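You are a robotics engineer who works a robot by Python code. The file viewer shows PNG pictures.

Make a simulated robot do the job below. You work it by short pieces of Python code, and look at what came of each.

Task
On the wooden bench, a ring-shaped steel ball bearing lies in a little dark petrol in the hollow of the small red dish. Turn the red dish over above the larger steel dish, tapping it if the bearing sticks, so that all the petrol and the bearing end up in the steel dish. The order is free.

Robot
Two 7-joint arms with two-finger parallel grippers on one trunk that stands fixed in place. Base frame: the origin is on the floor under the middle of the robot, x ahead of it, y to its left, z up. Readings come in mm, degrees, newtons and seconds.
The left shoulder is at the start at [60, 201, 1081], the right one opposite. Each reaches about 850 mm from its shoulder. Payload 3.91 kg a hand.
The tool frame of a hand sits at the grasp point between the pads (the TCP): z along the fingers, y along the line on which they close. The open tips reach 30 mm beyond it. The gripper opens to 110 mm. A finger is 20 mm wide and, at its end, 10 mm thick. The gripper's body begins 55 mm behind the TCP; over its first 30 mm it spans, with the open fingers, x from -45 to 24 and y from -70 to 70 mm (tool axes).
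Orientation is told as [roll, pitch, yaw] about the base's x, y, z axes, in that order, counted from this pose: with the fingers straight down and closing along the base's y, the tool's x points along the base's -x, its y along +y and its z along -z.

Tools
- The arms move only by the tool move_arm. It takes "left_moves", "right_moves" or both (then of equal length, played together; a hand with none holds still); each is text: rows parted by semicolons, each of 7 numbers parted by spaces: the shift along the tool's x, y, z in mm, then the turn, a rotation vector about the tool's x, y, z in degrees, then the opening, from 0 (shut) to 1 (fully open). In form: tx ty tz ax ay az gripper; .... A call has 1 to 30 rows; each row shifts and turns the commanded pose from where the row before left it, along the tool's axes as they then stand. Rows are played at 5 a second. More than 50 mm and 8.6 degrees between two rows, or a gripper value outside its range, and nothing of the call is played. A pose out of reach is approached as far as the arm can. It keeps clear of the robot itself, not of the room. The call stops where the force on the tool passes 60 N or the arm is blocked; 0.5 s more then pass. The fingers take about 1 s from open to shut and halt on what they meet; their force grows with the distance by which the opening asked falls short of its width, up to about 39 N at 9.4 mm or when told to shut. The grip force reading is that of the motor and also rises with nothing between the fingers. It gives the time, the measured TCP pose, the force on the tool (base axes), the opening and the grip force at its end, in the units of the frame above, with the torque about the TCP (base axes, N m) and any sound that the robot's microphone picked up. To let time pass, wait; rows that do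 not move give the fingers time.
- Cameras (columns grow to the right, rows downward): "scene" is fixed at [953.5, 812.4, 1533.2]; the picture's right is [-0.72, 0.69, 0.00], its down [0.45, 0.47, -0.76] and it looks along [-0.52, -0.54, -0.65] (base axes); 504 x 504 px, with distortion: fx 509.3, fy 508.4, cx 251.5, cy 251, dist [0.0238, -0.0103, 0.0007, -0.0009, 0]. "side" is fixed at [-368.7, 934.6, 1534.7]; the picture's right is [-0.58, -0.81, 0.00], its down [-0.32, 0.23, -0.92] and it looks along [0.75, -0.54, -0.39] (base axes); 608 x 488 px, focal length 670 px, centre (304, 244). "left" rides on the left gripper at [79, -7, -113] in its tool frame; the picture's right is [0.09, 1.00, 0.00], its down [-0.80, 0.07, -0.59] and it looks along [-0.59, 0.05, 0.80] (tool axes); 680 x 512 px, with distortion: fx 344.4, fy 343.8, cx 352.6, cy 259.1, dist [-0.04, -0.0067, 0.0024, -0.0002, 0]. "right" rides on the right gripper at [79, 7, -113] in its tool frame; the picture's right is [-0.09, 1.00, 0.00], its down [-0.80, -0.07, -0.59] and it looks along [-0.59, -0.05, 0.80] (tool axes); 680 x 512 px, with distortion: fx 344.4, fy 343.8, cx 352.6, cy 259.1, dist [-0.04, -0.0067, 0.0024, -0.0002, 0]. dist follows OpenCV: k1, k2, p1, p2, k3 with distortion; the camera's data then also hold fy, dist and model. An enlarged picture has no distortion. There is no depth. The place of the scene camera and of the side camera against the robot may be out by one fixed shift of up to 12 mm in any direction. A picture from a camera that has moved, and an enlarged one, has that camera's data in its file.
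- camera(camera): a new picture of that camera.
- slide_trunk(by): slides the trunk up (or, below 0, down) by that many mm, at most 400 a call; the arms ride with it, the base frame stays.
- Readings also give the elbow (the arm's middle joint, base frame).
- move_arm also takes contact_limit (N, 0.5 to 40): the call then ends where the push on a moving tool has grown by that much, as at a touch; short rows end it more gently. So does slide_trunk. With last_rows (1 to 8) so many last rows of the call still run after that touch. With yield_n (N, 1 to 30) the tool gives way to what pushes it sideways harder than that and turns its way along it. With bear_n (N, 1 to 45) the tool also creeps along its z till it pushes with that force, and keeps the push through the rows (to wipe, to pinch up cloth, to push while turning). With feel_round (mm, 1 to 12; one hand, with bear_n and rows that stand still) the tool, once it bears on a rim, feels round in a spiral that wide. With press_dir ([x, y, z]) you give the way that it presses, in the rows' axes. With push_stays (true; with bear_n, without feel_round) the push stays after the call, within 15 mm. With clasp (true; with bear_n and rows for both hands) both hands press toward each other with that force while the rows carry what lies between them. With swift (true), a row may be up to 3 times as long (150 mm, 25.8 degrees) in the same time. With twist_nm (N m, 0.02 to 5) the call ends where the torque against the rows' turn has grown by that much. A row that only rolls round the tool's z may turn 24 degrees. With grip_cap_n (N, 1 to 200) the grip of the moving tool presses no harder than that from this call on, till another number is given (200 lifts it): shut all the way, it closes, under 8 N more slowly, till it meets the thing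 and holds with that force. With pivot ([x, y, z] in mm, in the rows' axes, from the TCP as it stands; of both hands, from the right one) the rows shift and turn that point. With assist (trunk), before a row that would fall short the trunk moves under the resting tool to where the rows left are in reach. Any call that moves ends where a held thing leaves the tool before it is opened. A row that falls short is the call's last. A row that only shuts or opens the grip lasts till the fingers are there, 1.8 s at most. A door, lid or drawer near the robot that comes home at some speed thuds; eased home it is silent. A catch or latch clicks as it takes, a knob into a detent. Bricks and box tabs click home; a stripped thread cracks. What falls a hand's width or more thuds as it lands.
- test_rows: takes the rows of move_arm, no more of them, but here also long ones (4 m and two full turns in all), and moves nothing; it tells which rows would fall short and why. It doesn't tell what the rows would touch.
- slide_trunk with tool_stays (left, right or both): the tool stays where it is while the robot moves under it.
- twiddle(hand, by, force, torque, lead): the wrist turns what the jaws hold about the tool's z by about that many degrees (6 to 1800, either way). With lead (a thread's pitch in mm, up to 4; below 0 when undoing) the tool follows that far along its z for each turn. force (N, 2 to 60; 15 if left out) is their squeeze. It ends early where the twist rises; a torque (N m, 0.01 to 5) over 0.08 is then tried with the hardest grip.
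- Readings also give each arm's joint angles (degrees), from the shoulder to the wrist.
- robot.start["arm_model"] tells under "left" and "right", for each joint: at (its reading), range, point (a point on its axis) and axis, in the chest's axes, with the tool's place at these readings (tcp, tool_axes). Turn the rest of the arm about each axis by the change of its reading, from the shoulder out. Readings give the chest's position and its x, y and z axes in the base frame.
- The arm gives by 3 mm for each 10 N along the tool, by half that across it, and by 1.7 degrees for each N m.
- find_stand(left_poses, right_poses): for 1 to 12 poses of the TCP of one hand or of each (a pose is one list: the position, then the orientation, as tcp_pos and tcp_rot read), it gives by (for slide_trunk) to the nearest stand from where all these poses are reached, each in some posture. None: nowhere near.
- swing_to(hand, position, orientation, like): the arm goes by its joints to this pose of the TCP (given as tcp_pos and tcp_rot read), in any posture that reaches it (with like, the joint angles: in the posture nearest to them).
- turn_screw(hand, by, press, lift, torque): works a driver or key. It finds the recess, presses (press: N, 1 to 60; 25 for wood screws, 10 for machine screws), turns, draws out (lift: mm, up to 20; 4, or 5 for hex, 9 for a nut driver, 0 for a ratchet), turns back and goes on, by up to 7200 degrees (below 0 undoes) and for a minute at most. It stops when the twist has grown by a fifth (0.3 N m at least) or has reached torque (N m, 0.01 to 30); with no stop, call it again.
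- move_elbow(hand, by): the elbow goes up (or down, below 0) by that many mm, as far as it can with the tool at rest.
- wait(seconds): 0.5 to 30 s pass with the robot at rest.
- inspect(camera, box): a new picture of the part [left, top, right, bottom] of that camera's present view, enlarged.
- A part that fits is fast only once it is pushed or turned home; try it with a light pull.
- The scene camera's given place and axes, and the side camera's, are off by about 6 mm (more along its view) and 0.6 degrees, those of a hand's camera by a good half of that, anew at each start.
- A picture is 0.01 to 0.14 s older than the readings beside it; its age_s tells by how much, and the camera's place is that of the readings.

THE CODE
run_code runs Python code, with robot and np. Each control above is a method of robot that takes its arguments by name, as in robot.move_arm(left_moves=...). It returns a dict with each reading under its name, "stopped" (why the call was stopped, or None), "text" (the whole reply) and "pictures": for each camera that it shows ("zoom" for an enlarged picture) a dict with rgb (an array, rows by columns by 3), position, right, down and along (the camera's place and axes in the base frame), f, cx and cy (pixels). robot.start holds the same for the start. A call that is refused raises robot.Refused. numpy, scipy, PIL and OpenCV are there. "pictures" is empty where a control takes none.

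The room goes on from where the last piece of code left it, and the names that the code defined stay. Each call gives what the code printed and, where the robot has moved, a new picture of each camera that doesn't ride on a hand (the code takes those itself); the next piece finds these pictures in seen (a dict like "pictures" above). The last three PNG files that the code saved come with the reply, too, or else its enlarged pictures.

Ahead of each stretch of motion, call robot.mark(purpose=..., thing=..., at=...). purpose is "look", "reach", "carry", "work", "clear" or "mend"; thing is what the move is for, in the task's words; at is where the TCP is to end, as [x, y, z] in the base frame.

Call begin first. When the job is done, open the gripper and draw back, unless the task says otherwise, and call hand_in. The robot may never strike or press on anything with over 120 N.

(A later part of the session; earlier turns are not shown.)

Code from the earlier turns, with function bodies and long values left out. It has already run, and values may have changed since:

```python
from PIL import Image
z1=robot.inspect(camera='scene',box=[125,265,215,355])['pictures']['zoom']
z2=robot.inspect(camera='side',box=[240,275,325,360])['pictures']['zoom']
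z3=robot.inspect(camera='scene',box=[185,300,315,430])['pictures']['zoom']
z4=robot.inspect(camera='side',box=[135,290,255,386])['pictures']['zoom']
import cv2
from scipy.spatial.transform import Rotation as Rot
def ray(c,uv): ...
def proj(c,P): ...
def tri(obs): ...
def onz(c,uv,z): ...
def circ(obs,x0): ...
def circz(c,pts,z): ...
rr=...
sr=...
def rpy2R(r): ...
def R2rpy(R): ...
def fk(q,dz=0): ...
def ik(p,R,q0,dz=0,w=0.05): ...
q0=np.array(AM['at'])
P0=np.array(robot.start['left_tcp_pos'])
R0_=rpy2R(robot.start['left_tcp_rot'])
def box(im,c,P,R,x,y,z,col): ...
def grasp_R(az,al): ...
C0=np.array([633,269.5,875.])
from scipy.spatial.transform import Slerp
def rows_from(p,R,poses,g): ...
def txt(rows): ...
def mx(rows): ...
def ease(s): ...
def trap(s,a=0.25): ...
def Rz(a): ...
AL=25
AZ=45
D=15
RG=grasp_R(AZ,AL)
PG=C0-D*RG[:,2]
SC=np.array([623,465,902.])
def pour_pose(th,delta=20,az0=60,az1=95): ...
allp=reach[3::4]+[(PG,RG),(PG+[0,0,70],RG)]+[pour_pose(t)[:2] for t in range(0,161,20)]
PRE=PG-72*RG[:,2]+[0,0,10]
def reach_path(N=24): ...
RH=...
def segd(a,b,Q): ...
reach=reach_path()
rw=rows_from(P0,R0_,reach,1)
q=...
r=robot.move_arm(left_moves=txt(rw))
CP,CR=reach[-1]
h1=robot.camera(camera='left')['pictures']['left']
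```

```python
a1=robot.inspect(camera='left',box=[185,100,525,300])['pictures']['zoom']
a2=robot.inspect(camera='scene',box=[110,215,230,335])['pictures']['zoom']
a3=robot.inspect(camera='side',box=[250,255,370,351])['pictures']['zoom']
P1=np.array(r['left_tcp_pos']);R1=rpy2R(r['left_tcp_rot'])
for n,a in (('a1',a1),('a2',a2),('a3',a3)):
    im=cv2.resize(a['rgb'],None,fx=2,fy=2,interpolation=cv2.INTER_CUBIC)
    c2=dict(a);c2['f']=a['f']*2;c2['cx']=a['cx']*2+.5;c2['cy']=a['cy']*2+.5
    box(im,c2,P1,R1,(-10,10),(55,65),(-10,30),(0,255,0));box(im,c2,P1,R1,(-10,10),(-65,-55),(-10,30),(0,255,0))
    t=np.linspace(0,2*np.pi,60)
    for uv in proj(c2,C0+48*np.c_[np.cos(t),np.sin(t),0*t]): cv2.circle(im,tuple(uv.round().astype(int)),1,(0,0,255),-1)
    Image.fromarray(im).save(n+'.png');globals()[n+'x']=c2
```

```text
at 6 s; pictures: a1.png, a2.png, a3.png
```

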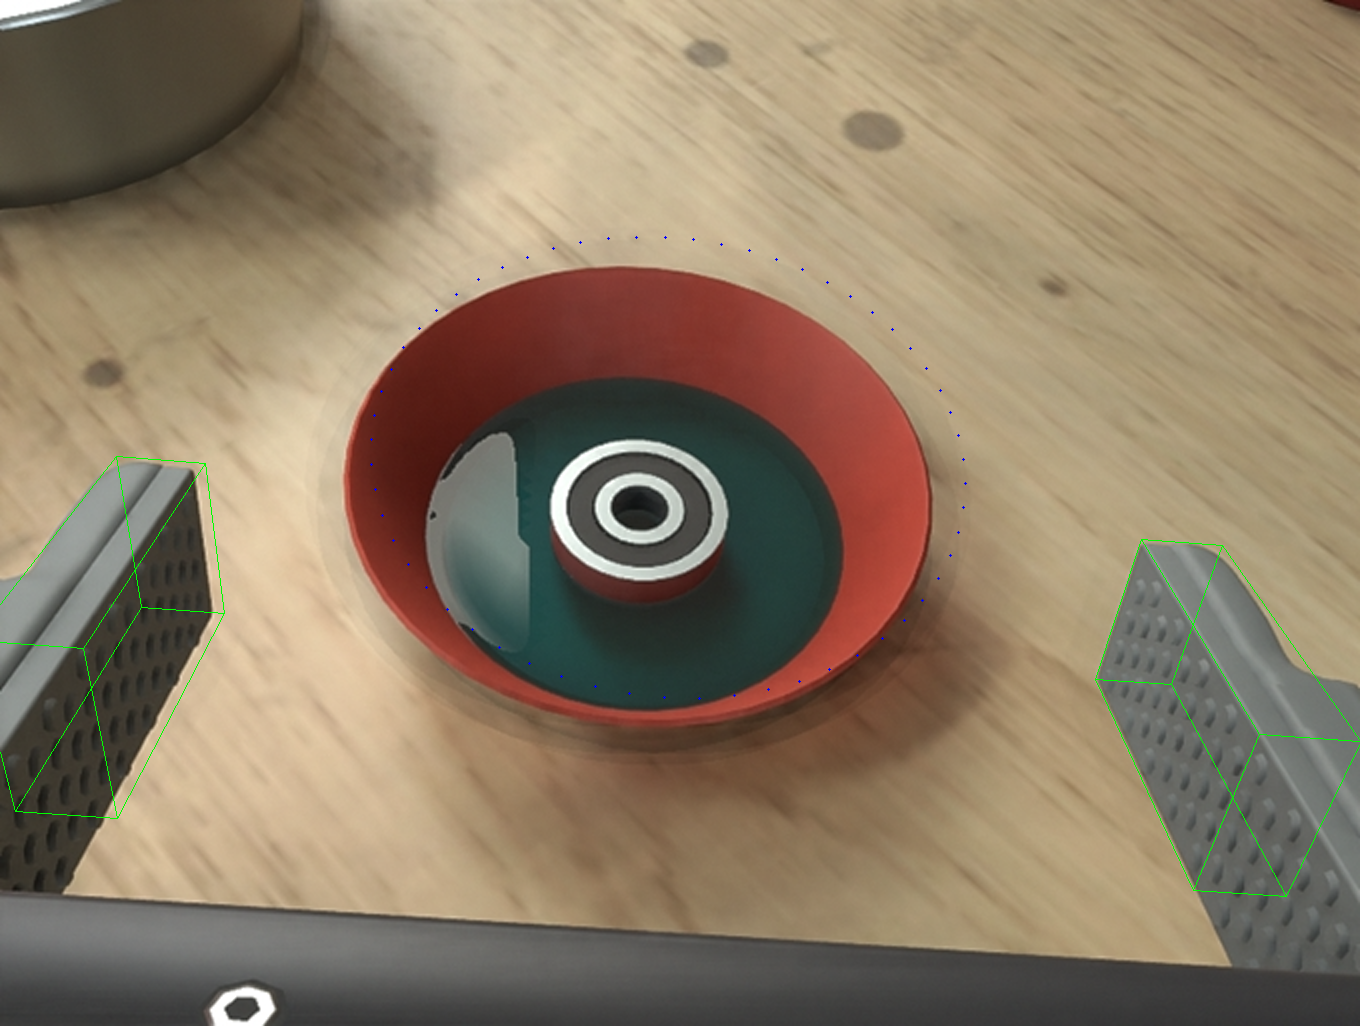

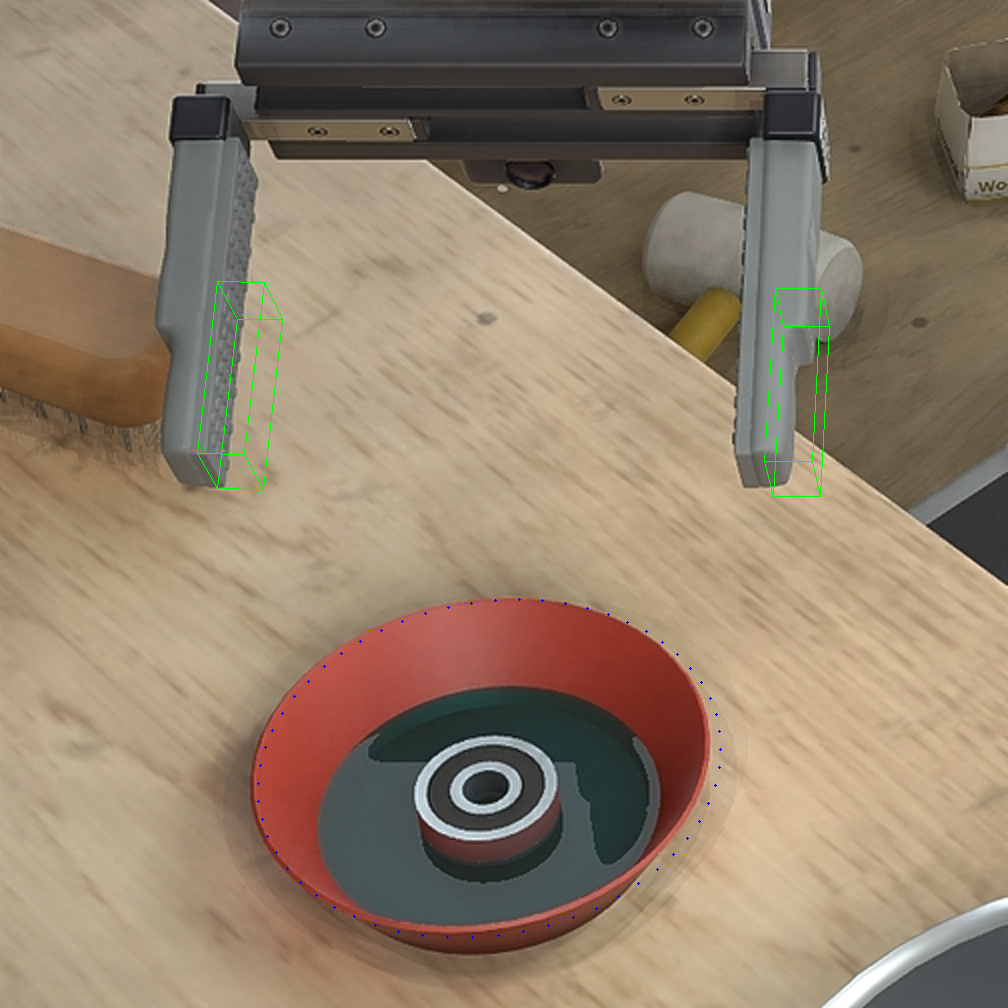

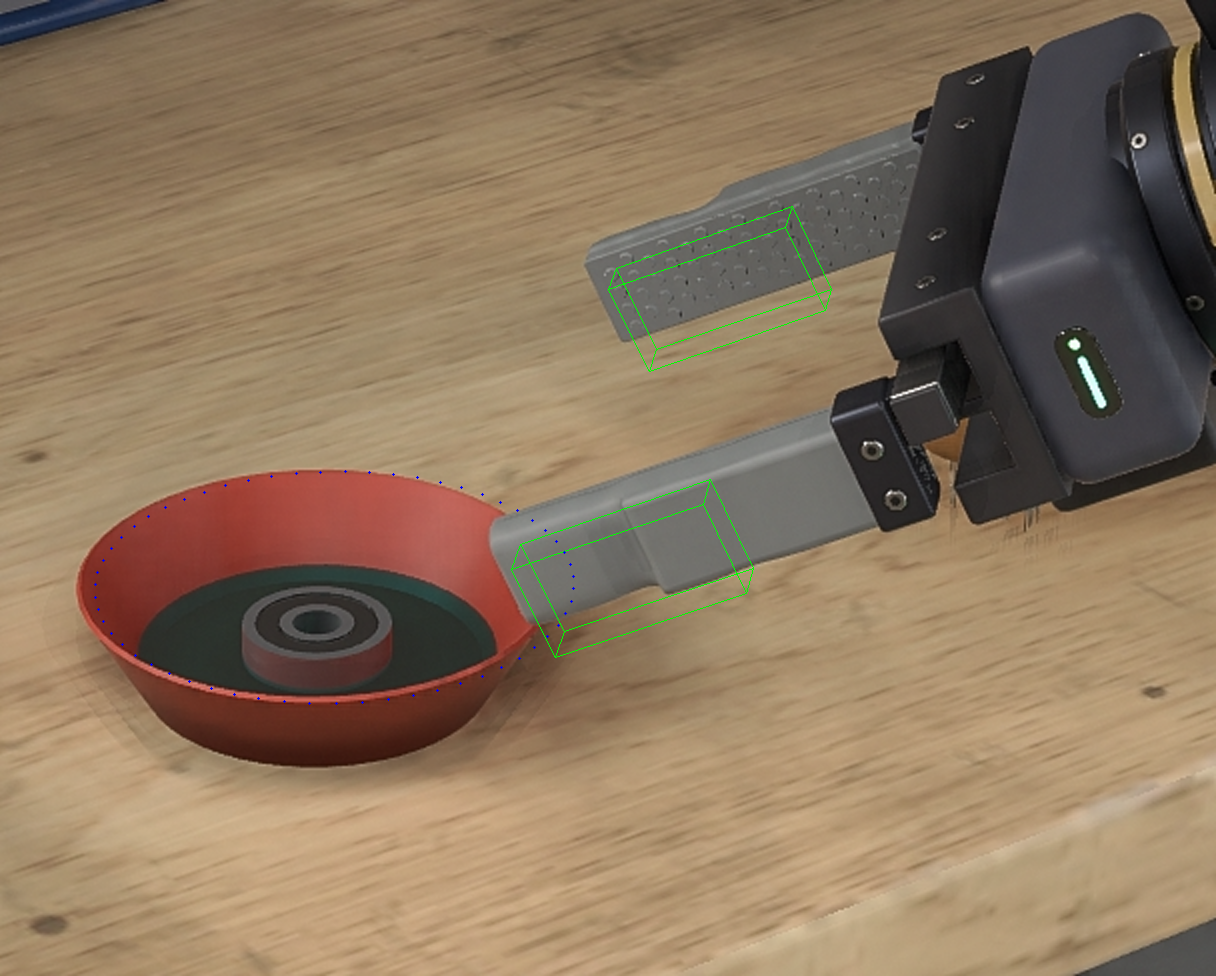

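```python
def corr(c,duv,P):
    dep=(P-c['position'])@c['along']
    return -(duv[0]*c['right']+duv[1]*c['down'])*dep/c['f']
Pt=P1+30*R1[:,2]
dh=corr(a1x,(-6,3),Pt);dsc=corr(a2x,(-31.5,-4),Pt);dsd=corr(a3x,(-24.5,-28.5),Pt)
print(dh,dsc,dsd)
def sh(c,d):
    c=dict(c);c['position']=c['position']+d;return c
print('bearing',tri([(sh(a1x,dh),(639,508)),(sh(a2x,dsc),(486,787)),(sh(a3x,dsd),(317,622))]))
print('knot',tri([(sh(a1x,dh),(103,373)),(sh(a3x,dsd),(48,924))]))
rr2=[(sh(z1,dsc),rr[0][1]),(sh(z2,dsd),rr[1][1]),(sh(a1x,dh),[(344,480),(625,266),(932,500),(650,726),(420,335),(840,341),(860,660),(420,635)])]
RR=circ(rr2,[630,270,875,48]);print(RR)
for c,p in rr2: print(circz(c,p,RR[0][2]))
sr2=[(sh(z3,dsc),sr[0][1]),(sh(z4,dsd),sr[1][1]),(sh(h1,dh),[(61,42),(90,74),(150,85),(220,68),(260,42),(273,18)])]
SS=circ(sr2,[623,465,900,78]);print(SS)
for c,p in sr2: print(circz(c,p,SS[0][2]))
for zt in (846,848,850,852):
    print(zt,'red foot',circz(sh(z2,dsd),[(210,296),(240,311),(297,319),(350,311),(382,294)],zt))
```

```text
[ 0.73970229 -0.24916671  0.23360746] [-4.44975001  5.06049395 -0.64457586] [-4.60389786 -2.65555541 -5.1852899 ]
bearing (array([628.27022177, 270.42431533, 862.35009721]), [0.4, 0.5, 0.7])
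knot (array([580.41716669, 364.19968773, 848.80750042]), [0.5, 0.5])
(array([628.4, 270.2, 871.4,  47.8]), np.float64(2.0))
[6.280e+02 2.700e+02 8.714e+02 4.780e+01 5.000e-01]
[628.8 270.8 871.4  48.    1.2]
[6.283e+02 2.698e+02 8.714e+02 4.750e+01 4.000e-01]
(array([618.8, 465.8, 897.4,  78.7]), np.float64(3.4))
[6.171e+02 4.654e+02 8.974e+02 7.850e+01 7.000e-01]
[6.200e+02 4.673e+02 8.974e+02 7.860e+01 8.000e-01]
[618.6 462.3 897.4  77.    2.2]
846 red foot [6.335e+02 2.678e+02 8.460e+02 3.590e+01 2.000e-01]
848 red foot [6.306e+02 2.698e+02 8.480e+02 3.580e+01 2.000e-01]
850 red foot [6.277e+02 2.717e+02 8.500e+02 3.570e+01 2.000e-01]
852 red foot [6.247e+02 2.737e+02 8.520e+02 3.560e+01 2.000e-01]
at 6 s; pictures: none, as the robot has not moved
```

```python
C0=np.array([628.4,270.2,872.3]);SC=np.array([618.5,466,898.]);ZT=849.3
PG=C0-D*RG[:,2]
B=[CP,PG-45*RG[:,2]+[0,0,4],PG-20*RG[:,2],PG];ap=[]
N=8
for i in range(1,N+1):
    s=ease(i/N);ap.append(((1-s)**3*B[0]+3*s*(1-s)**2*B[1]+3*s*s*(1-s)*B[2]+s**3*B[3],RG))
rw=rows_from(CP,CR,ap,1);print(mx(rw))
robot.mark(purpose='reach',thing='small red dish',at=PG.round().tolist())
r=robot.move_arm(left_moves=txt(rw));print(r['text']);CP,CR=ap[-1];print(CP)
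h2=robot.camera(camera='left')['pictures']['left']
b1=robot.inspect(camera='scene',box=[110,245,230,365])['pictures']['zoom']
b2=robot.inspect(camera='side',box=[235,260,355,356])['pictures']['zoom']
Image.fromarray(h2['rgb']).save('h.png');Image.fromarray(b1['rgb']).save('b1.png');Image.fromarray(b2['rgb']).save('b2.png')
```

```text
(8, np.float64(14.6), np.float64(0.0))
time_s: 7.7
left_tcp_pos: [617.3, 261.6, 878.7]
left_tcp_rot: [0.1, 65.2, -134.6]
left_wrist_force: [-0.8, 1.1, -0.3]
left_wrist_torque: [0.02, -0.02, -0.02]
left_gripper_width: 109.8
left_grasp_force: 0.0
left_joint angles: [14.6, 66.7, 25.7, 93.5, -133.8, 81.6, -46.2]
left_elbow: [357.9, 321.6, 1178.1]
right_tcp_pos: [375.5, 1.9, 1171.9]
right_tcp_rot: [-0.1, 0.1, 0.0]
right_wrist_force: [0.4, -0.6, -0.1]
right_wrist_torque: [0.01, 0.0, 0.05]
right_gripper_width: 110.1
right_grasp_force: 0.0
right_joint angles: [-35.8, 23.6, 9.8, 85.5, -17.9, 86.1, 48.9]
right_elbow: [172.4, -236.4, 1397.7]
left joints allow a turn about the tool's z of: [140.0, -240.0]
trunk travel left (down, up): [-525.0, 65.0]
chest position: [2.3, 0.6, 1081.1]
chest axes: [[1.0, 0.0, -0.0022], [0.0, 1.0, -0.0005], [0.0022, 0.0005, 1.0]]
[618.78715427 260.58715427 878.63927393]
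at 8 s; pictures: scene, side, h.png, b1.png, b2.png
```

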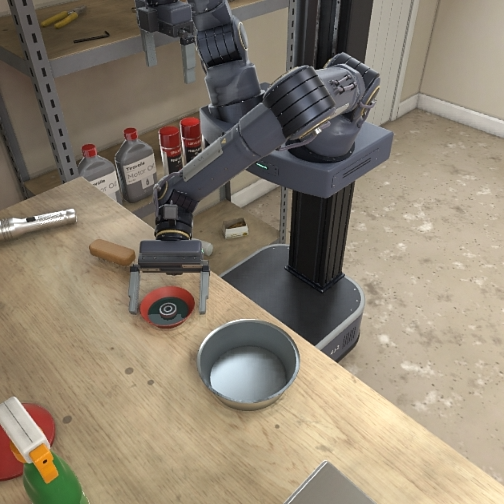

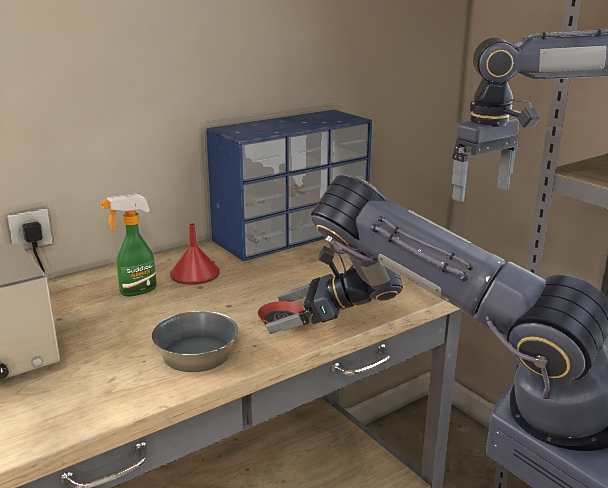

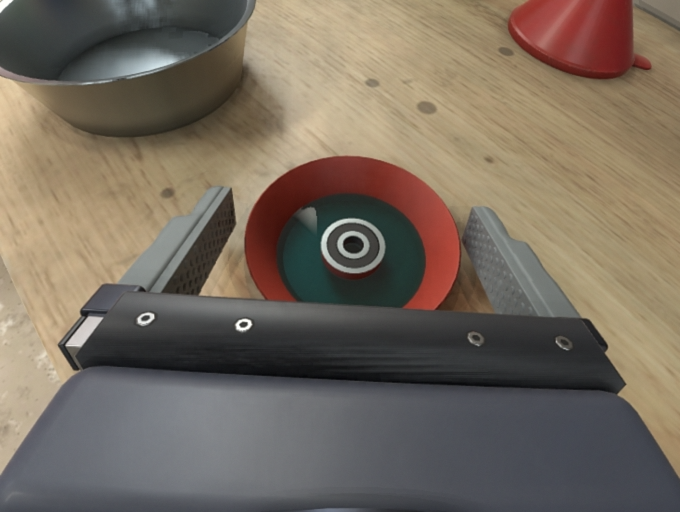

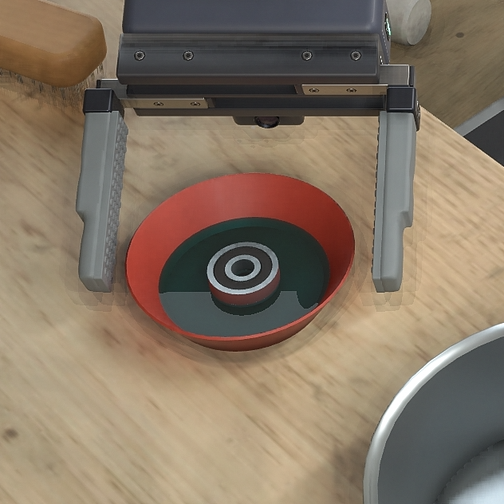

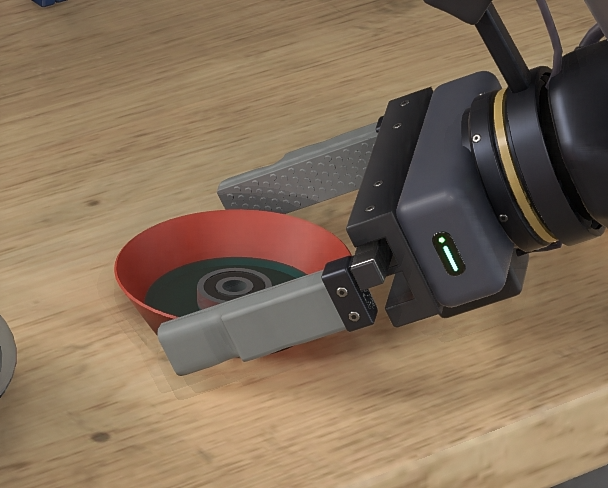

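```python
cl_=[(CP+1.7*CR[:,1],CR)]*3
rw=rows_from(CP,CR,cl_,[0.95,0.88,0.0])
r=robot.move_arm(left_moves=txt(rw),grip_cap_n=22);print(r['text']);CP,CR=cl_[-1]
def look(bs=[110,245,230,365],bd=[235,260,355,356],n='v'):
    h=robot.camera(camera='left')['pictures']['left']
    b1=robot.inspect(camera='scene',box=bs)['pictures']['zoom']
    b2=robot.inspect(camera='side',box=bd)['pictures']['zoom']
    Image.fromarray(h['rgb']).save(n+'h.png');Image.fromarray(b1['rgb']).save(n+'1.png');Image.fromarray(b2['rgb']).save(n+'2.png')
    return h,b1,b2
h3,b1,b2=look()
```

```text
time_s: 9.3
left_tcp_pos: [617.9, 262.3, 880.6]
left_tcp_rot: [0.1, 64.9, -134.9]
left_wrist_force: [0.1, -0.4, 0.0]
left_mean force: [0.06, -0.37, 0.07]
left_wrist_torque: [0.06, -0.05, -0.02]
left_gripper_width: 94.1
left_grasp_force: 23.5
left_joint angles: [14.6, 66.6, 25.7, 93.4, -133.6, 81.4, -46.5]
left_elbow: [357.9, 321.6, 1178.1]
right_tcp_pos: [375.5, 1.9, 1171.9]
right_tcp_rot: [-0.1, 0.1, 0.0]
right_wrist_force: [0.0, 0.5, -0.2]
right_mean force: [-0.05, -0.18, 0.07]
right_wrist_torque: [-0.01, -0.01, 0.05]
right_gripper_width: 110.1
right_grasp_force: 0.1
right_joint angles: [-35.8, 23.6, 9.8, 85.5, -17.9, 86.1, 48.9]
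right_elbow: [172.4, -236.4, 1397.7]
left joints allow a turn about the tool's z of: [140.0, -240.0]
trunk travel left (down, up): [-525.0, 65.0]
chest position: [2.3, 0.6, 1081.1]
chest axes: [[1.0, 0.0, -0.0022], [0.0, 1.0, -0.0004], [0.0022, 0.0004, 1.0]]
at 9 s; pictures: scene, side, vh.png, v1.png, v2.png
```

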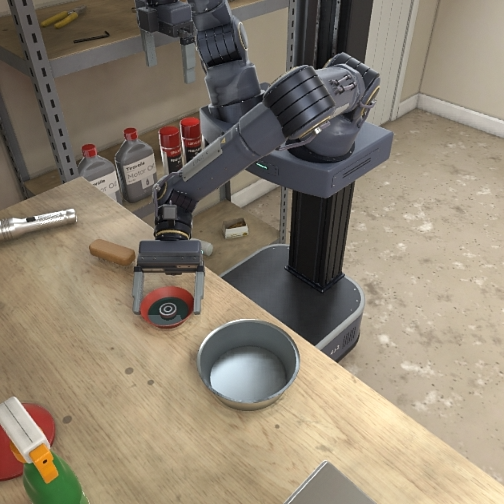

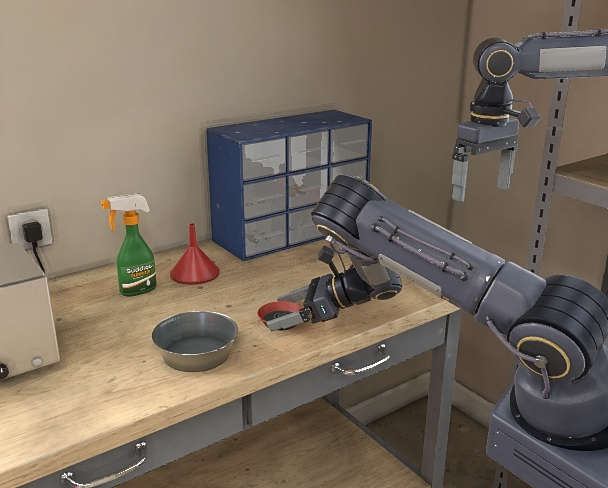

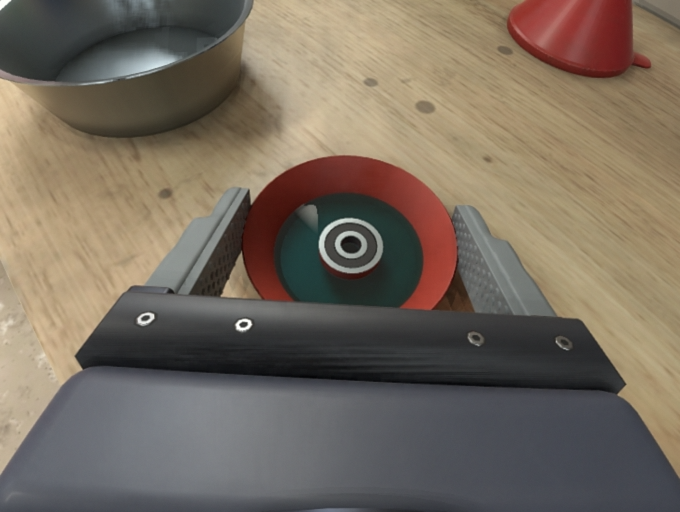

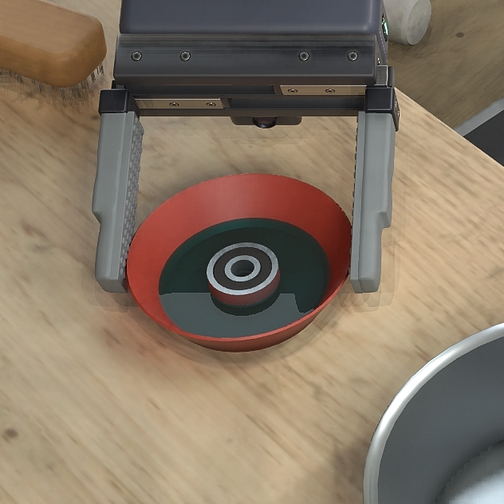

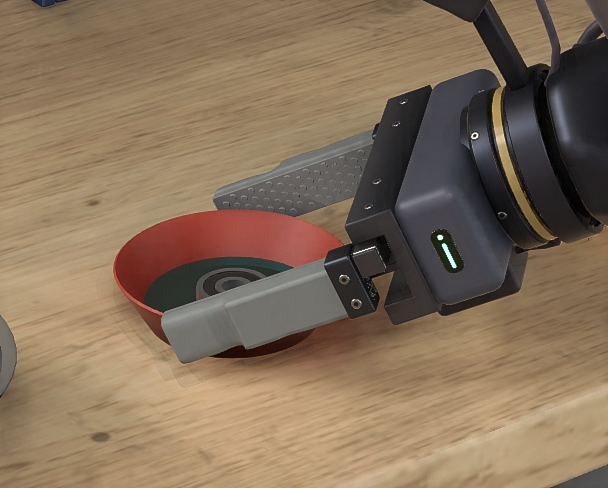

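```python
PGc=CP.copy()
from scipy.interpolate import PchipInterpolator as PC
offf=PC([0,30,60,90,120,165],[-30,-32,-28,-13,2,10])
hf=PC([0,30,60,100,130,165],[46,49,51,51,58,100])
def pour_pose(th,delta=18,az0=60,az1=95):
    az=np.interp(th,[0,165],[az0,az1])
    pd=np.radians(az+delta);u=np.array([np.cos(pd),np.sin(pd),0]);ax=np.cross([0,0,1],u)
    Rt=Rot.from_rotvec(ax*np.radians(th)).as_matrix()
    R=Rt@grasp_R(az,AL)
    c=SC+float(offf(th))*u+[0,0,float(hf(th))]
    return c-D*R[:,2],R,c,u,Rt
pe,Re=pour_pose(0)[:2]
B=[CP,CP+[0,0,85],pe+[0,-115,8],pe];ca=[];N=16
for i in range(1,N+1):
    s=ease(i/N);ca.append(((1-s)**3*B[0]+3*s*(1-s)**2*B[1]+3*s*s*(1-s)*B[2]+s**3*B[3],grasp_R(45+15*ease(s),AL)))
# model of hand + dish in tool frame
def boxpts(x,y,z,n=5): return np.array([[a,b,c] for a in np.linspace(*x,n) for b in np.linspace(*y,n) for c in np.linspace(*z,n)])
HP={'fing':np.vstack([boxpts((-10,10),(47,61),(-55,30),7),boxpts((-10,10),(-61,-47),(-55,30),7)]),'body':np.vstack([boxpts((-27,27),(-70,70),(-110,-55),9),boxpts((-45,-24),(-25,25),(-110,-55))]),'cam':boxpts((65,106),(-24,10),(-145,-100)),'wrist':boxpts((-45,45),(-45,45),(-250,-110))}
t=np.linspace(0,2*np.pi,48);ring=np.c_[np.cos(t),np.sin(t),0*t]
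HP['dish']=(np.vstack([48*ring,42*ring-[0,0,12],36*ring-[0,0,23]])+C0-PGc)@RG
def clear(p,R):
    o={}
    for k,Q in HP.items():
        W=Q@R.T+p;rad=np.hypot(*(W[:,:2]-SC[:2]).T)
        d=np.hypot(np.maximum(np.abs(rad-76)-3,0),np.maximum(W[:,2]-SC[2],0)).min()
        o[k]=(round(d),round(W[:,2].min()-ZT))
    return o
for p,R in ca[1::2]: print(p.round(),clear(p,R))
for th in range(0,166,15): print(th,clear(*pour_pose(th)[:2]))
rw=rows_from(CP,CR,ca,0);print(mx(rw))
robot.mark(purpose='carry',thing='small red dish',at=pe.round().tolist())
r=robot.move_arm(left_moves=txt(rw));print(r['text']);CP,CR=ca[-1]
h4,b1,b2=look([160,250,330,420],[120,230,320,390])
```

```text
[620. 260. 889.] {'fing': (63, 18), 'body': (126, 22), 'cam': (187, 141), 'wrist': (186, 46), 'dish': (69, 10)}
[619. 263. 912.] {'fing': (61, 41), 'body': (133, 45), 'cam': (198, 164), 'wrist': (193, 69), 'dish': (66, 34)}
[617. 275. 935.] {'fing': (60, 64), 'body': (137, 68), 'cam': (205, 187), 'wrist': (197, 91), 'dish': (61, 56)}
[613. 299. 949.] {'fing': (49, 78), 'body': (130, 83), 'cam': (202, 201), 'wrist': (188, 106), 'dish': (46, 71)}
[609. 335. 954.] {'fing': (37, 83), 'body': (112, 88), 'cam': (188, 206), 'wrist': (167, 111), 'dish': (27, 76)}
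[606. 376. 954.] {'fing': (35, 83), 'body': (83, 87), 'cam': (171, 205), 'wrist': (138, 110), 'dish': (26, 75)}
[606. 410. 951.] {'fing': (32, 80), 'body': (57, 85), 'cam': (159, 203), 'wrist': (111, 108), 'dish': (24, 73)}
[605. 425. 950.] {'fing': (31, 79), 'body': (47, 83), 'cam': (156, 202), 'wrist': (101, 107), 'dish': (24, 72)}
0 {'fing': (31, 79), 'body': (47, 83), 'cam': (156, 202), 'wrist': (101, 107), 'dish': (24, 72)}
15 {'fing': (31, 74), 'body': (65, 104), 'cam': (168, 217), 'wrist': (119, 137), 'dish': (31, 65)}
30 {'fing': (27, 70), 'body': (81, 123), 'cam': (176, 224), 'wrist': (135, 164), 'dish': (33, 60)}
45 {'fing': (24, 68), 'body': (94, 138), 'cam': (175, 221), 'wrist': (148, 187), 'dish': (33, 57)}
60 {'fing': (22, 68), 'body': (99, 145), 'cam': (162, 210), 'wrist': (157, 203), 'dish': (32, 57)}
75 {'fing': (23, 66), 'body': (92, 141), 'cam': (140, 185), 'wrist': (149, 197), 'dish': (34, 53)}
90 {'fing': (25, 64), 'body': (80, 128), 'cam': (116, 149), 'wrist': (130, 175), 'dish': (37, 51)}
105 {'fing': (25, 65), 'body': (67, 113), 'cam': (95, 110), 'wrist': (111, 149), 'dish': (39, 53)}
120 {'fing': (29, 71), 'body': (57, 100), 'cam': (79, 73), 'wrist': (96, 122), 'dish': (42, 61)}
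135 {'fing': (38, 82), 'body': (49, 91), 'cam': (64, 42), 'wrist': (81, 97), 'dish': (49, 75)}
150 {'fing': (59, 105), 'body': (48, 92), 'cam': (50, 24), 'wrist': (69, 82), 'dish': (65, 101)}
165 {'fing': (74, 121), 'body': (57, 94), 'cam': (24, 13), 'wrist': (55, 52), 'dish': (95, 136)}
(16, np.float64(20.6), np.float64(2.1))
time_s: 13.1
left_tcp_pos: [605.9, 424.1, 951.0]
left_tcp_rot: [-0.3, 64.8, -120.5]
left_wrist_force: [0.0, 0.4, -1.0]
left_wrist_torque: [-0.07, 0.01, 0.03]
left_gripper_width: 94.1
left_grasp_force: 23.3
left_joint angles: [26.2, 52.0, 25.4, 91.0, -125.3, 74.1, -53.9]
left_elbow: [298.1, 381.8, 1234.2]
right_tcp_pos: [376.8, 2.6, 1172.4]
right_tcp_rot: [-0.2, 0.1, 0.0]
right_wrist_force: [-1.0, 0.2, -0.5]
right_wrist_torque: [-0.01, -0.03, 0.0]
right_gripper_width: 110.1
right_grasp_force: 0.1
right_joint angles: [-35.8, 23.6, 9.8, 85.4, -17.9, 86.2, 48.9]
right_elbow: [168.4, -233.0, 1400.3]
left joints allow a turn about the tool's z of: [130.0, -260.0]
trunk travel left (down, up): [-525.0, 65.0]
chest position: [2.3, 1.0, 1080.5]
chest axes: [[1.0, 0.0, -0.0021], [0.0, 1.0, -0.0008], [0.0021, 0.0008, 1.0]]
at 13 s; pictures: scene, side, vh.png, v1.png, v2.png
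```

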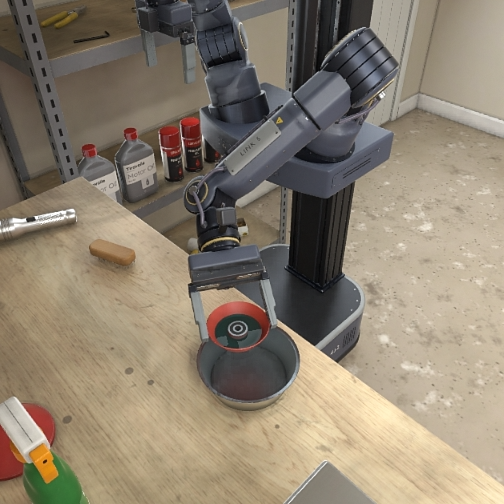

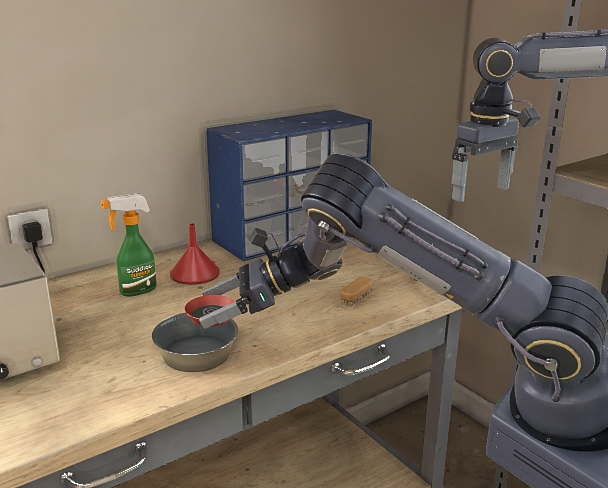

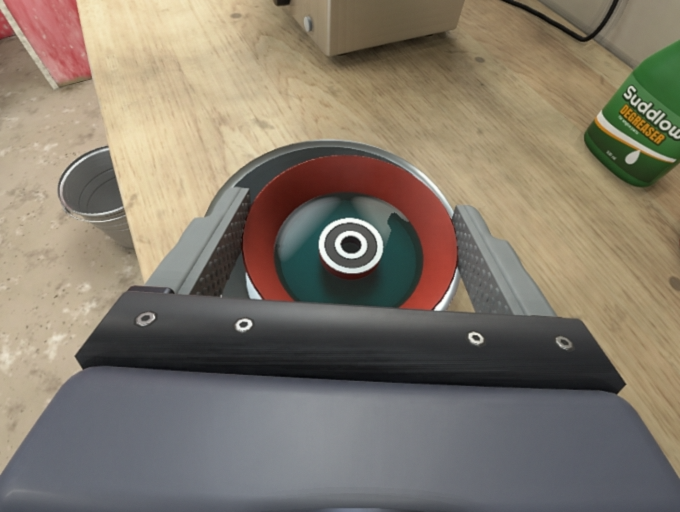

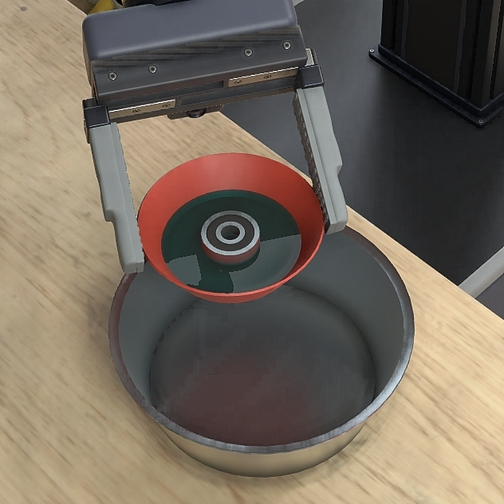

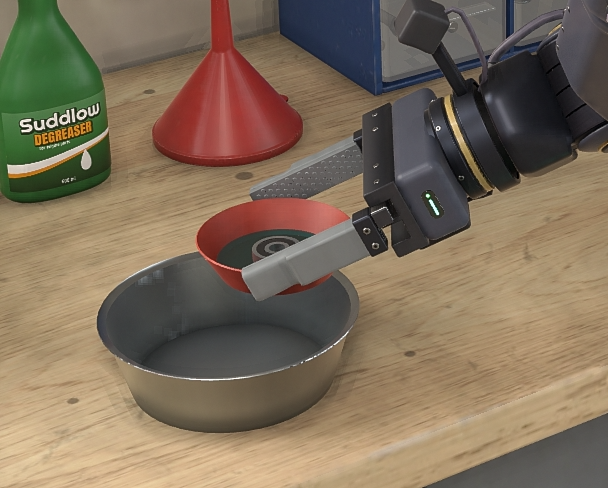

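```python
hf=PC([0,30,60,100,130,165],[46,45,44,44,56,106])
N=30
ths=[130*trap(i/N,0.15) for i in range(1,N+1)]
po=[pour_pose(t)[:2] for t in ths]
for th in range(0,166,15): print(th,clear(*pour_pose(th)[:2]))
rw=rows_from(CP,CR,po,0);print(mx(rw))
tt=robot.test_rows(left_moves=txt(rw))['text'];print(tt)
if 'every row is in reach' in tt:
    robot.mark(purpose='work',thing='small red dish, turned over above the steel dish',at=po[-1][0].round().tolist())
    r=robot.move_arm(left_moves=txt(rw));print(r['text']);CP,CR=po[-1];print(CP,R2rpy(CR))
    h5,b1,b2=look([160,270,330,440],[100,230,300,390])
```

```text
0 {'fing': (31, 79), 'body': (47, 83), 'cam': (156, 202), 'wrist': (101, 107), 'dish': (24, 72)}
15 {'fing': (29, 72), 'body': (63, 102), 'cam': (166, 215), 'wrist': (117, 135), 'dish': (29, 63)}
30 {'fing': (24, 66), 'body': (77, 119), 'cam': (172, 220), 'wrist': (131, 160), 'dish': (29, 56)}
45 {'fing': (19, 63), 'body': (88, 132), 'cam': (169, 215), 'wrist': (142, 181), 'dish': (28, 51)}
60 {'fing': (17, 61), 'body': (92, 138), 'cam': (155, 203), 'wrist': (150, 196), 'dish': (28, 50)}
75 {'fing': (17, 59), 'body': (85, 134), 'cam': (133, 178), 'wrist': (142, 190), 'dish': (29, 46)}
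90 {'fing': (20, 57), 'body': (73, 121), 'cam': (110, 142), 'wrist': (123, 168), 'dish': (33, 44)}
105 {'fing': (21, 58), 'body': (61, 106), 'cam': (90, 103), 'wrist': (105, 142), 'dish': (35, 46)}
120 {'fing': (26, 66), 'body': (53, 96), 'cam': (77, 69), 'wrist': (93, 118), 'dish': (40, 57)}
135 {'fing': (37, 81), 'body': (48, 90), 'cam': (64, 41), 'wrist': (80, 96), 'dish': (48, 74)}
150 {'fing': (61, 107), 'body': (51, 95), 'cam': (50, 27), 'wrist': (70, 84), 'dish': (67, 103)}
165 {'fing': (80, 127), 'body': (62, 100), 'cam': (24, 19), 'wrist': (59, 58), 'dish': (100, 142)}
(30, np.float64(4.2), np.float64(5.2))
every row is in reach
time_s: 19.6
left_tcp_pos: [611.7, 482.3, 960.4]
left_tcp_rot: [31.6, -62.9, -91.4]
left_wrist_force: [0.3, -0.4, -0.3]
left_wrist_torque: [0.03, 0.0, -0.02]
left_gripper_width: 94.1
left_grasp_force: 23.0
left_joint angles: [58.8, 76.5, 80.6, 31.7, -25.4, 84.1, -105.7]
left_elbow: [231.9, 494.8, 1058.3]
right_tcp_pos: [377.4, 3.2, 1173.3]
right_tcp_rot: [-0.2, 0.1, 0.0]
right_wrist_force: [-0.1, 1.0, -1.1]
right_wrist_torque: [0.01, -0.01, 0.03]
right_gripper_width: 110.1
right_grasp_force: 0.0
right_joint angles: [-35.8, 23.6, 9.8, 85.1, -17.9, 86.4, 48.8]
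right_elbow: [168.4, -233.0, 1400.3]
left joints allow a turn about the tool's z of: [70.0, -290.0]
trunk travel left (down, up): [-525.0, 65.0]
chest position: [2.1, 1.1, 1078.9]
chest axes: [[1.0, 0.0, -0.0019], [0.0, 1.0, -0.0015], [0.0019, 0.0015, 1.0]]
[609.66971106 482.0329361  959.82957254] [ 31.34572767 -62.93143588 -91.10202505]
at 20 s; pictures: scene, side, vh.png, v1.png, v2.png
```

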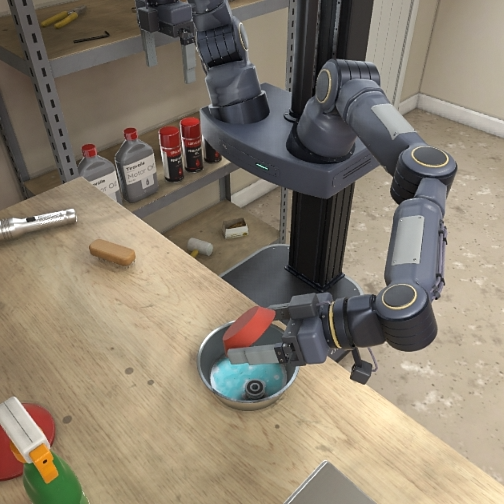

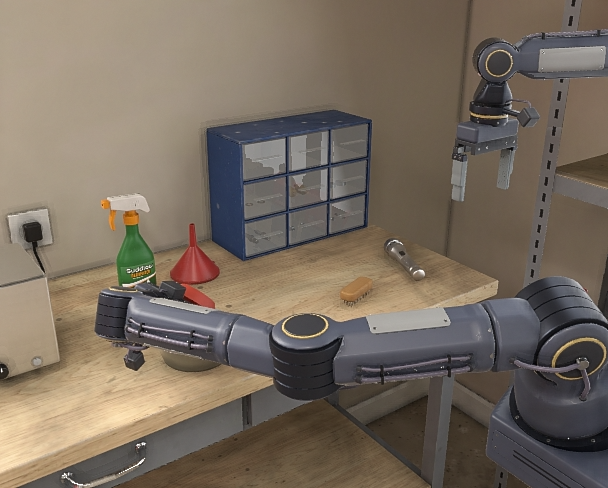

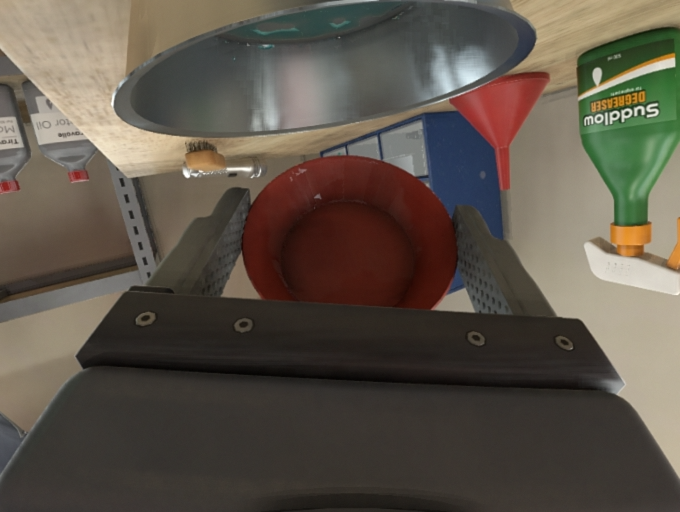

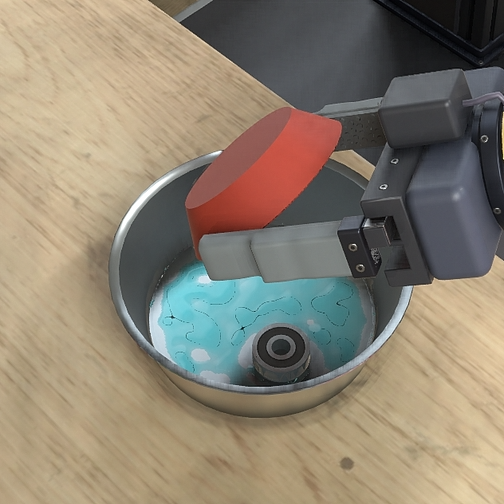

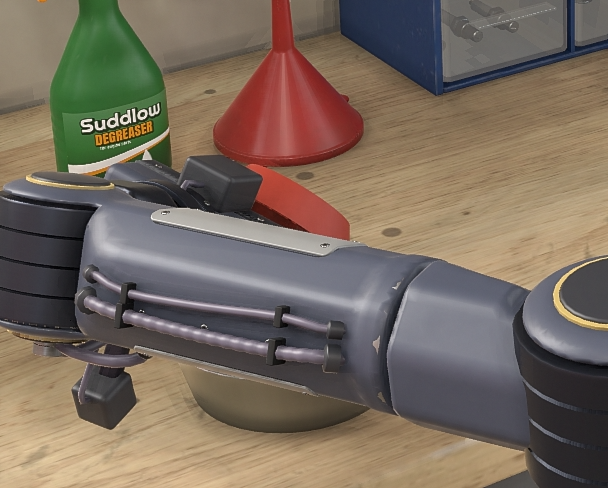

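```python
e1=robot.inspect(camera='left',box=[235,140,470,316])['pictures']['zoom']
Image.fromarray(np.clip((e1['rgb']/255.)**0.7*255,0,255).astype('uint8')).save('e1.png')
N=9
ths=[130+32*ease(i/N) for i in range(1,N+1)]
po2=[pour_pose(t)[:2] for t in ths]
for t,(p,R) in zip(ths,po2): print(round(t),clear(p,R))
rw=rows_from(CP,CR,po2,0);print(mx(rw))
print(robot.test_rows(left_moves=txt(rw))['text'])
```

```text
131 {'fing': (33, 77), 'body': (49, 91), 'cam': (67, 47), 'wrist': (83, 101), 'dish': (45, 69)}
134 {'fing': (36, 80), 'body': (48, 90), 'cam': (65, 42), 'wrist': (81, 97), 'dish': (47, 73)}
138 {'fing': (41, 86), 'body': (47, 90), 'cam': (61, 36), 'wrist': (78, 92), 'dish': (51, 80)}
143 {'fing': (49, 94), 'body': (48, 91), 'cam': (57, 31), 'wrist': (74, 88), 'dish': (57, 89)}
149 {'fing': (58, 105), 'body': (50, 94), 'cam': (51, 27), 'wrist': (71, 85), 'dish': (65, 100)}
154 {'fing': (67, 115), 'body': (53, 98), 'cam': (45, 26), 'wrist': (67, 83), 'dish': (74, 112)}
158 {'fing': (72, 119), 'body': (56, 98), 'cam': (38, 22), 'wrist': (64, 73), 'dish': (83, 123)}
161 {'fing': (76, 122), 'body': (59, 98), 'cam': (32, 21), 'wrist': (62, 67), 'dish': (90, 131)}
162 {'fing': (77, 124), 'body': (60, 99), 'cam': (30, 20), 'wrist': (61, 64), 'dish': (93, 134)}
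(9, np.float64(7.0), np.float64(5.4))
every row is in reach
at 21 s; pictures: scene, side, e1.png
```

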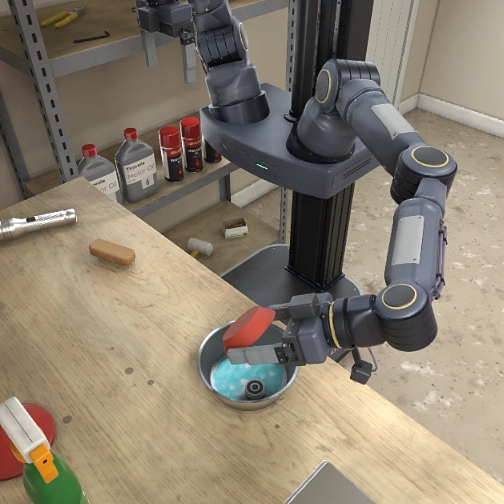

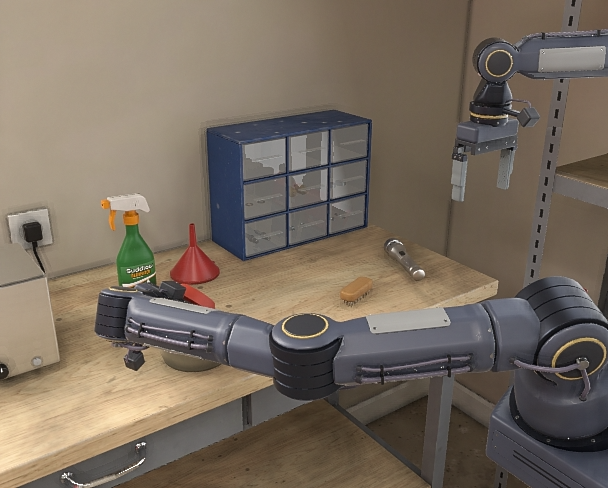

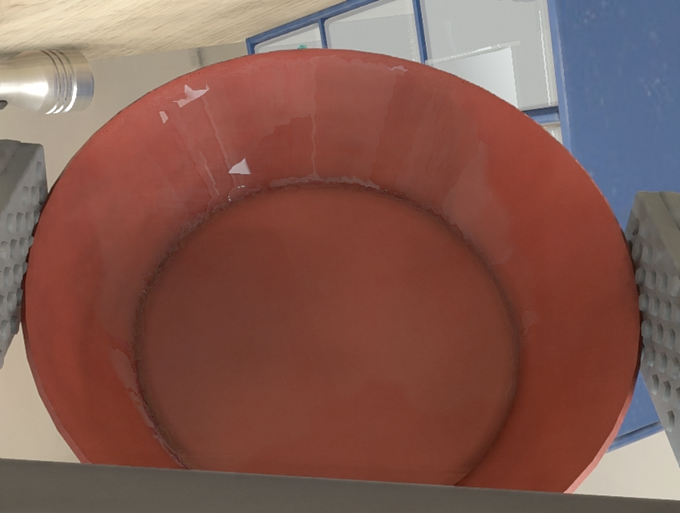

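```python
robot.mark(purpose='work',thing='small red dish, turned over above the steel dish',at=po2[-1][0].round().tolist())
r=robot.move_arm(left_moves=txt(rw));CP,CR=po2[-1];print(r['stopped'],r['left_tcp_pos'],r['left_tcp_rot'],r['left_wrist_force'],CP,R2rpy(CR))
r=robot.wait(seconds=4);print(r['text'])
e1=robot.inspect(camera='left',box=[235,140,470,316])['pictures']['zoom']
Image.fromarray(np.clip((e1['rgb']/255.)**0.7*255,0,255).astype('uint8')).save('e1.png')
b1=robot.inspect(camera='scene',box=[160,270,330,440])['pictures']['zoom'];Image.fromarray(b1['rgb']).save('b1.png')
```

```text
None [603.9, 487.0, 996.0] [144.4, -80.4, 165.2] [-0.1, 0.4, -0.3] [605.40576291 486.7851886  996.10071459] [144.8415934  -80.45453292 164.3188905 ]
time_s: 26.8
left_tcp_pos: [604.0, 487.1, 996.0]
left_tcp_rot: [144.0, -80.4, 165.4]
left_wrist_force: [0.4, -0.3, 0.0]
left_mean force: [0.1, 0.13, -0.06]
left_wrist_torque: [0.02, 0.0, 0.0]
left_gripper_width: 94.1
left_grasp_force: 22.7
left_joint angles: [65.5, 85.9, 92.4, 37.4, -8.3, 79.8, -102.2]
left_elbow: [198.0, 498.1, 998.3]
right_tcp_pos: [377.4, 3.1, 1173.3]
right_tcp_rot: [-0.2, 0.1, 0.0]
right_wrist_force: [0.4, 0.1, 0.7]
right_mean force: [-0.02, -0.09, -0.07]
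right_wrist_torque: [-0.02, 0.01, -0.01]
right_gripper_width: 110.1
right_grasp_force: 0.1
right_joint angles: [-35.8, 23.6, 9.8, 85.1, -17.9, 86.4, 48.8]
right_elbow: [168.4, -233.0, 1400.3]
trunk travel left (down, up): [-525.0, 65.0]
chest position: [2.1, 1.0, 1078.9]
chest axes: [[1.0, 0.0, -0.0018], [0.0, 1.0, -0.0015], [0.0018, 0.0015, 1.0]]
at 27 s; pictures: scene, side, e1.png, b1.png
```

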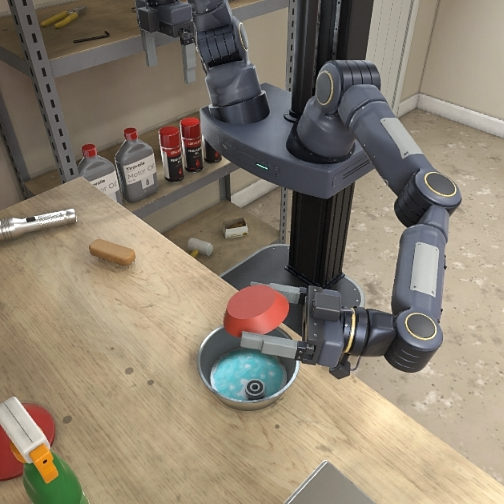

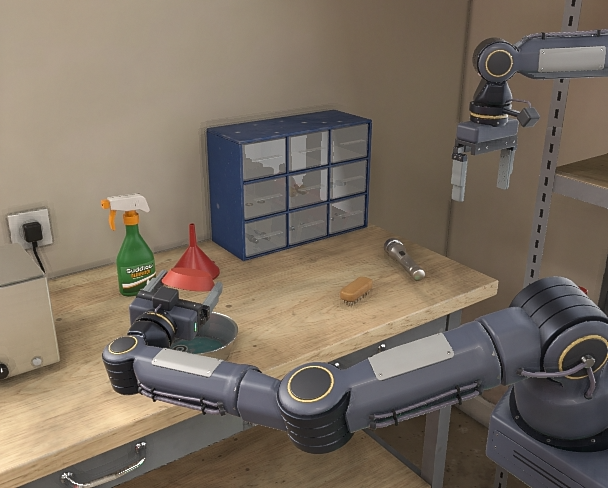

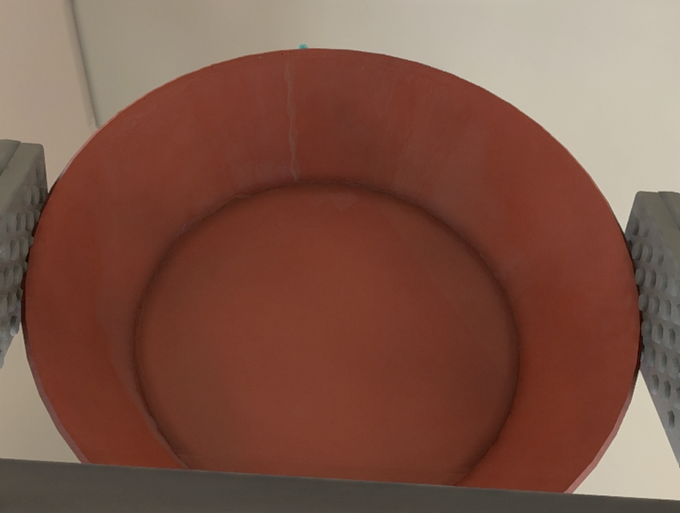

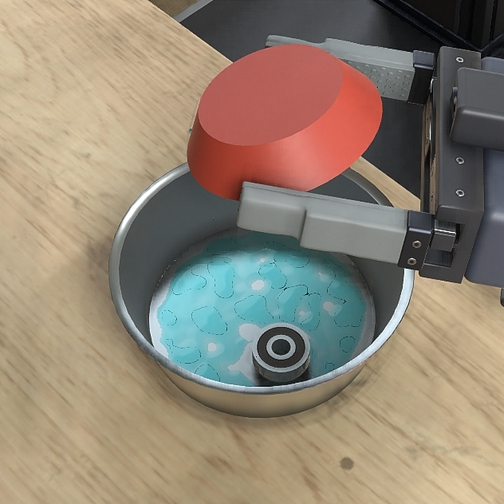

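```python
r=robot.wait(seconds=4)
e1=robot.inspect(camera='left',box=[235,140,470,316])['pictures']['zoom']
Image.fromarray(np.clip((e1['rgb']/255.)**0.7*255,0,255).astype('uint8')).save('e1.png')
# plan: turn upright above the steel dish, then carry home
hb=PC([0,40,100,135,162],[52,62,72,82,float(hf(162))])
def back_pose(th):
    p,R,c,u,Rt=pour_pose(th)
    return p+[0,0,float(hb(th)-hf(th))],R
N=27
ths=[162*(1-trap(i/N,0.15)) for i in range(1,N+1)]
bk=[back_pose(t) for t in ths]
rw=rows_from(CP,CR,bk,0);print(mx(rw))
for t,(p,R) in list(zip(ths,bk))[::3]: print(round(t),clear(p,R))
```

```text
(27, np.float64(5.8), np.float64(7.2))
161 {'fing': (77, 124), 'body': (60, 99), 'cam': (32, 22), 'wrist': (62, 67), 'dish': (91, 132)}
148 {'fing': (70, 117), 'body': (63, 107), 'cam': (53, 41), 'wrist': (80, 99), 'dish': (75, 112)}
127 {'fing': (52, 97), 'body': (73, 118), 'cam': (82, 80), 'wrist': (105, 132), 'dish': (60, 89)}
106 {'fing': (43, 87), 'body': (88, 134), 'cam': (111, 130), 'wrist': (131, 170), 'dish': (53, 75)}
85 {'fing': (39, 82), 'body': (103, 151), 'cam': (141, 180), 'wrist': (155, 202), 'dish': (48, 70)}
63 {'fing': (36, 83), 'body': (114, 161), 'cam': (173, 221), 'wrist': (173, 220), 'dish': (43, 71)}
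42 {'fing': (35, 81), 'body': (104, 148), 'cam': (188, 235), 'wrist': (157, 195), 'dish': (42, 70)}
21 {'fing': (37, 82), 'body': (80, 121), 'cam': (182, 230), 'wrist': (133, 158), 'dish': (40, 72)}
3 {'fing': (38, 85), 'body': (57, 95), 'cam': (166, 213), 'wrist': (109, 121), 'dish': (33, 77)}
at 31 s; pictures: scene, side, e1.png
```

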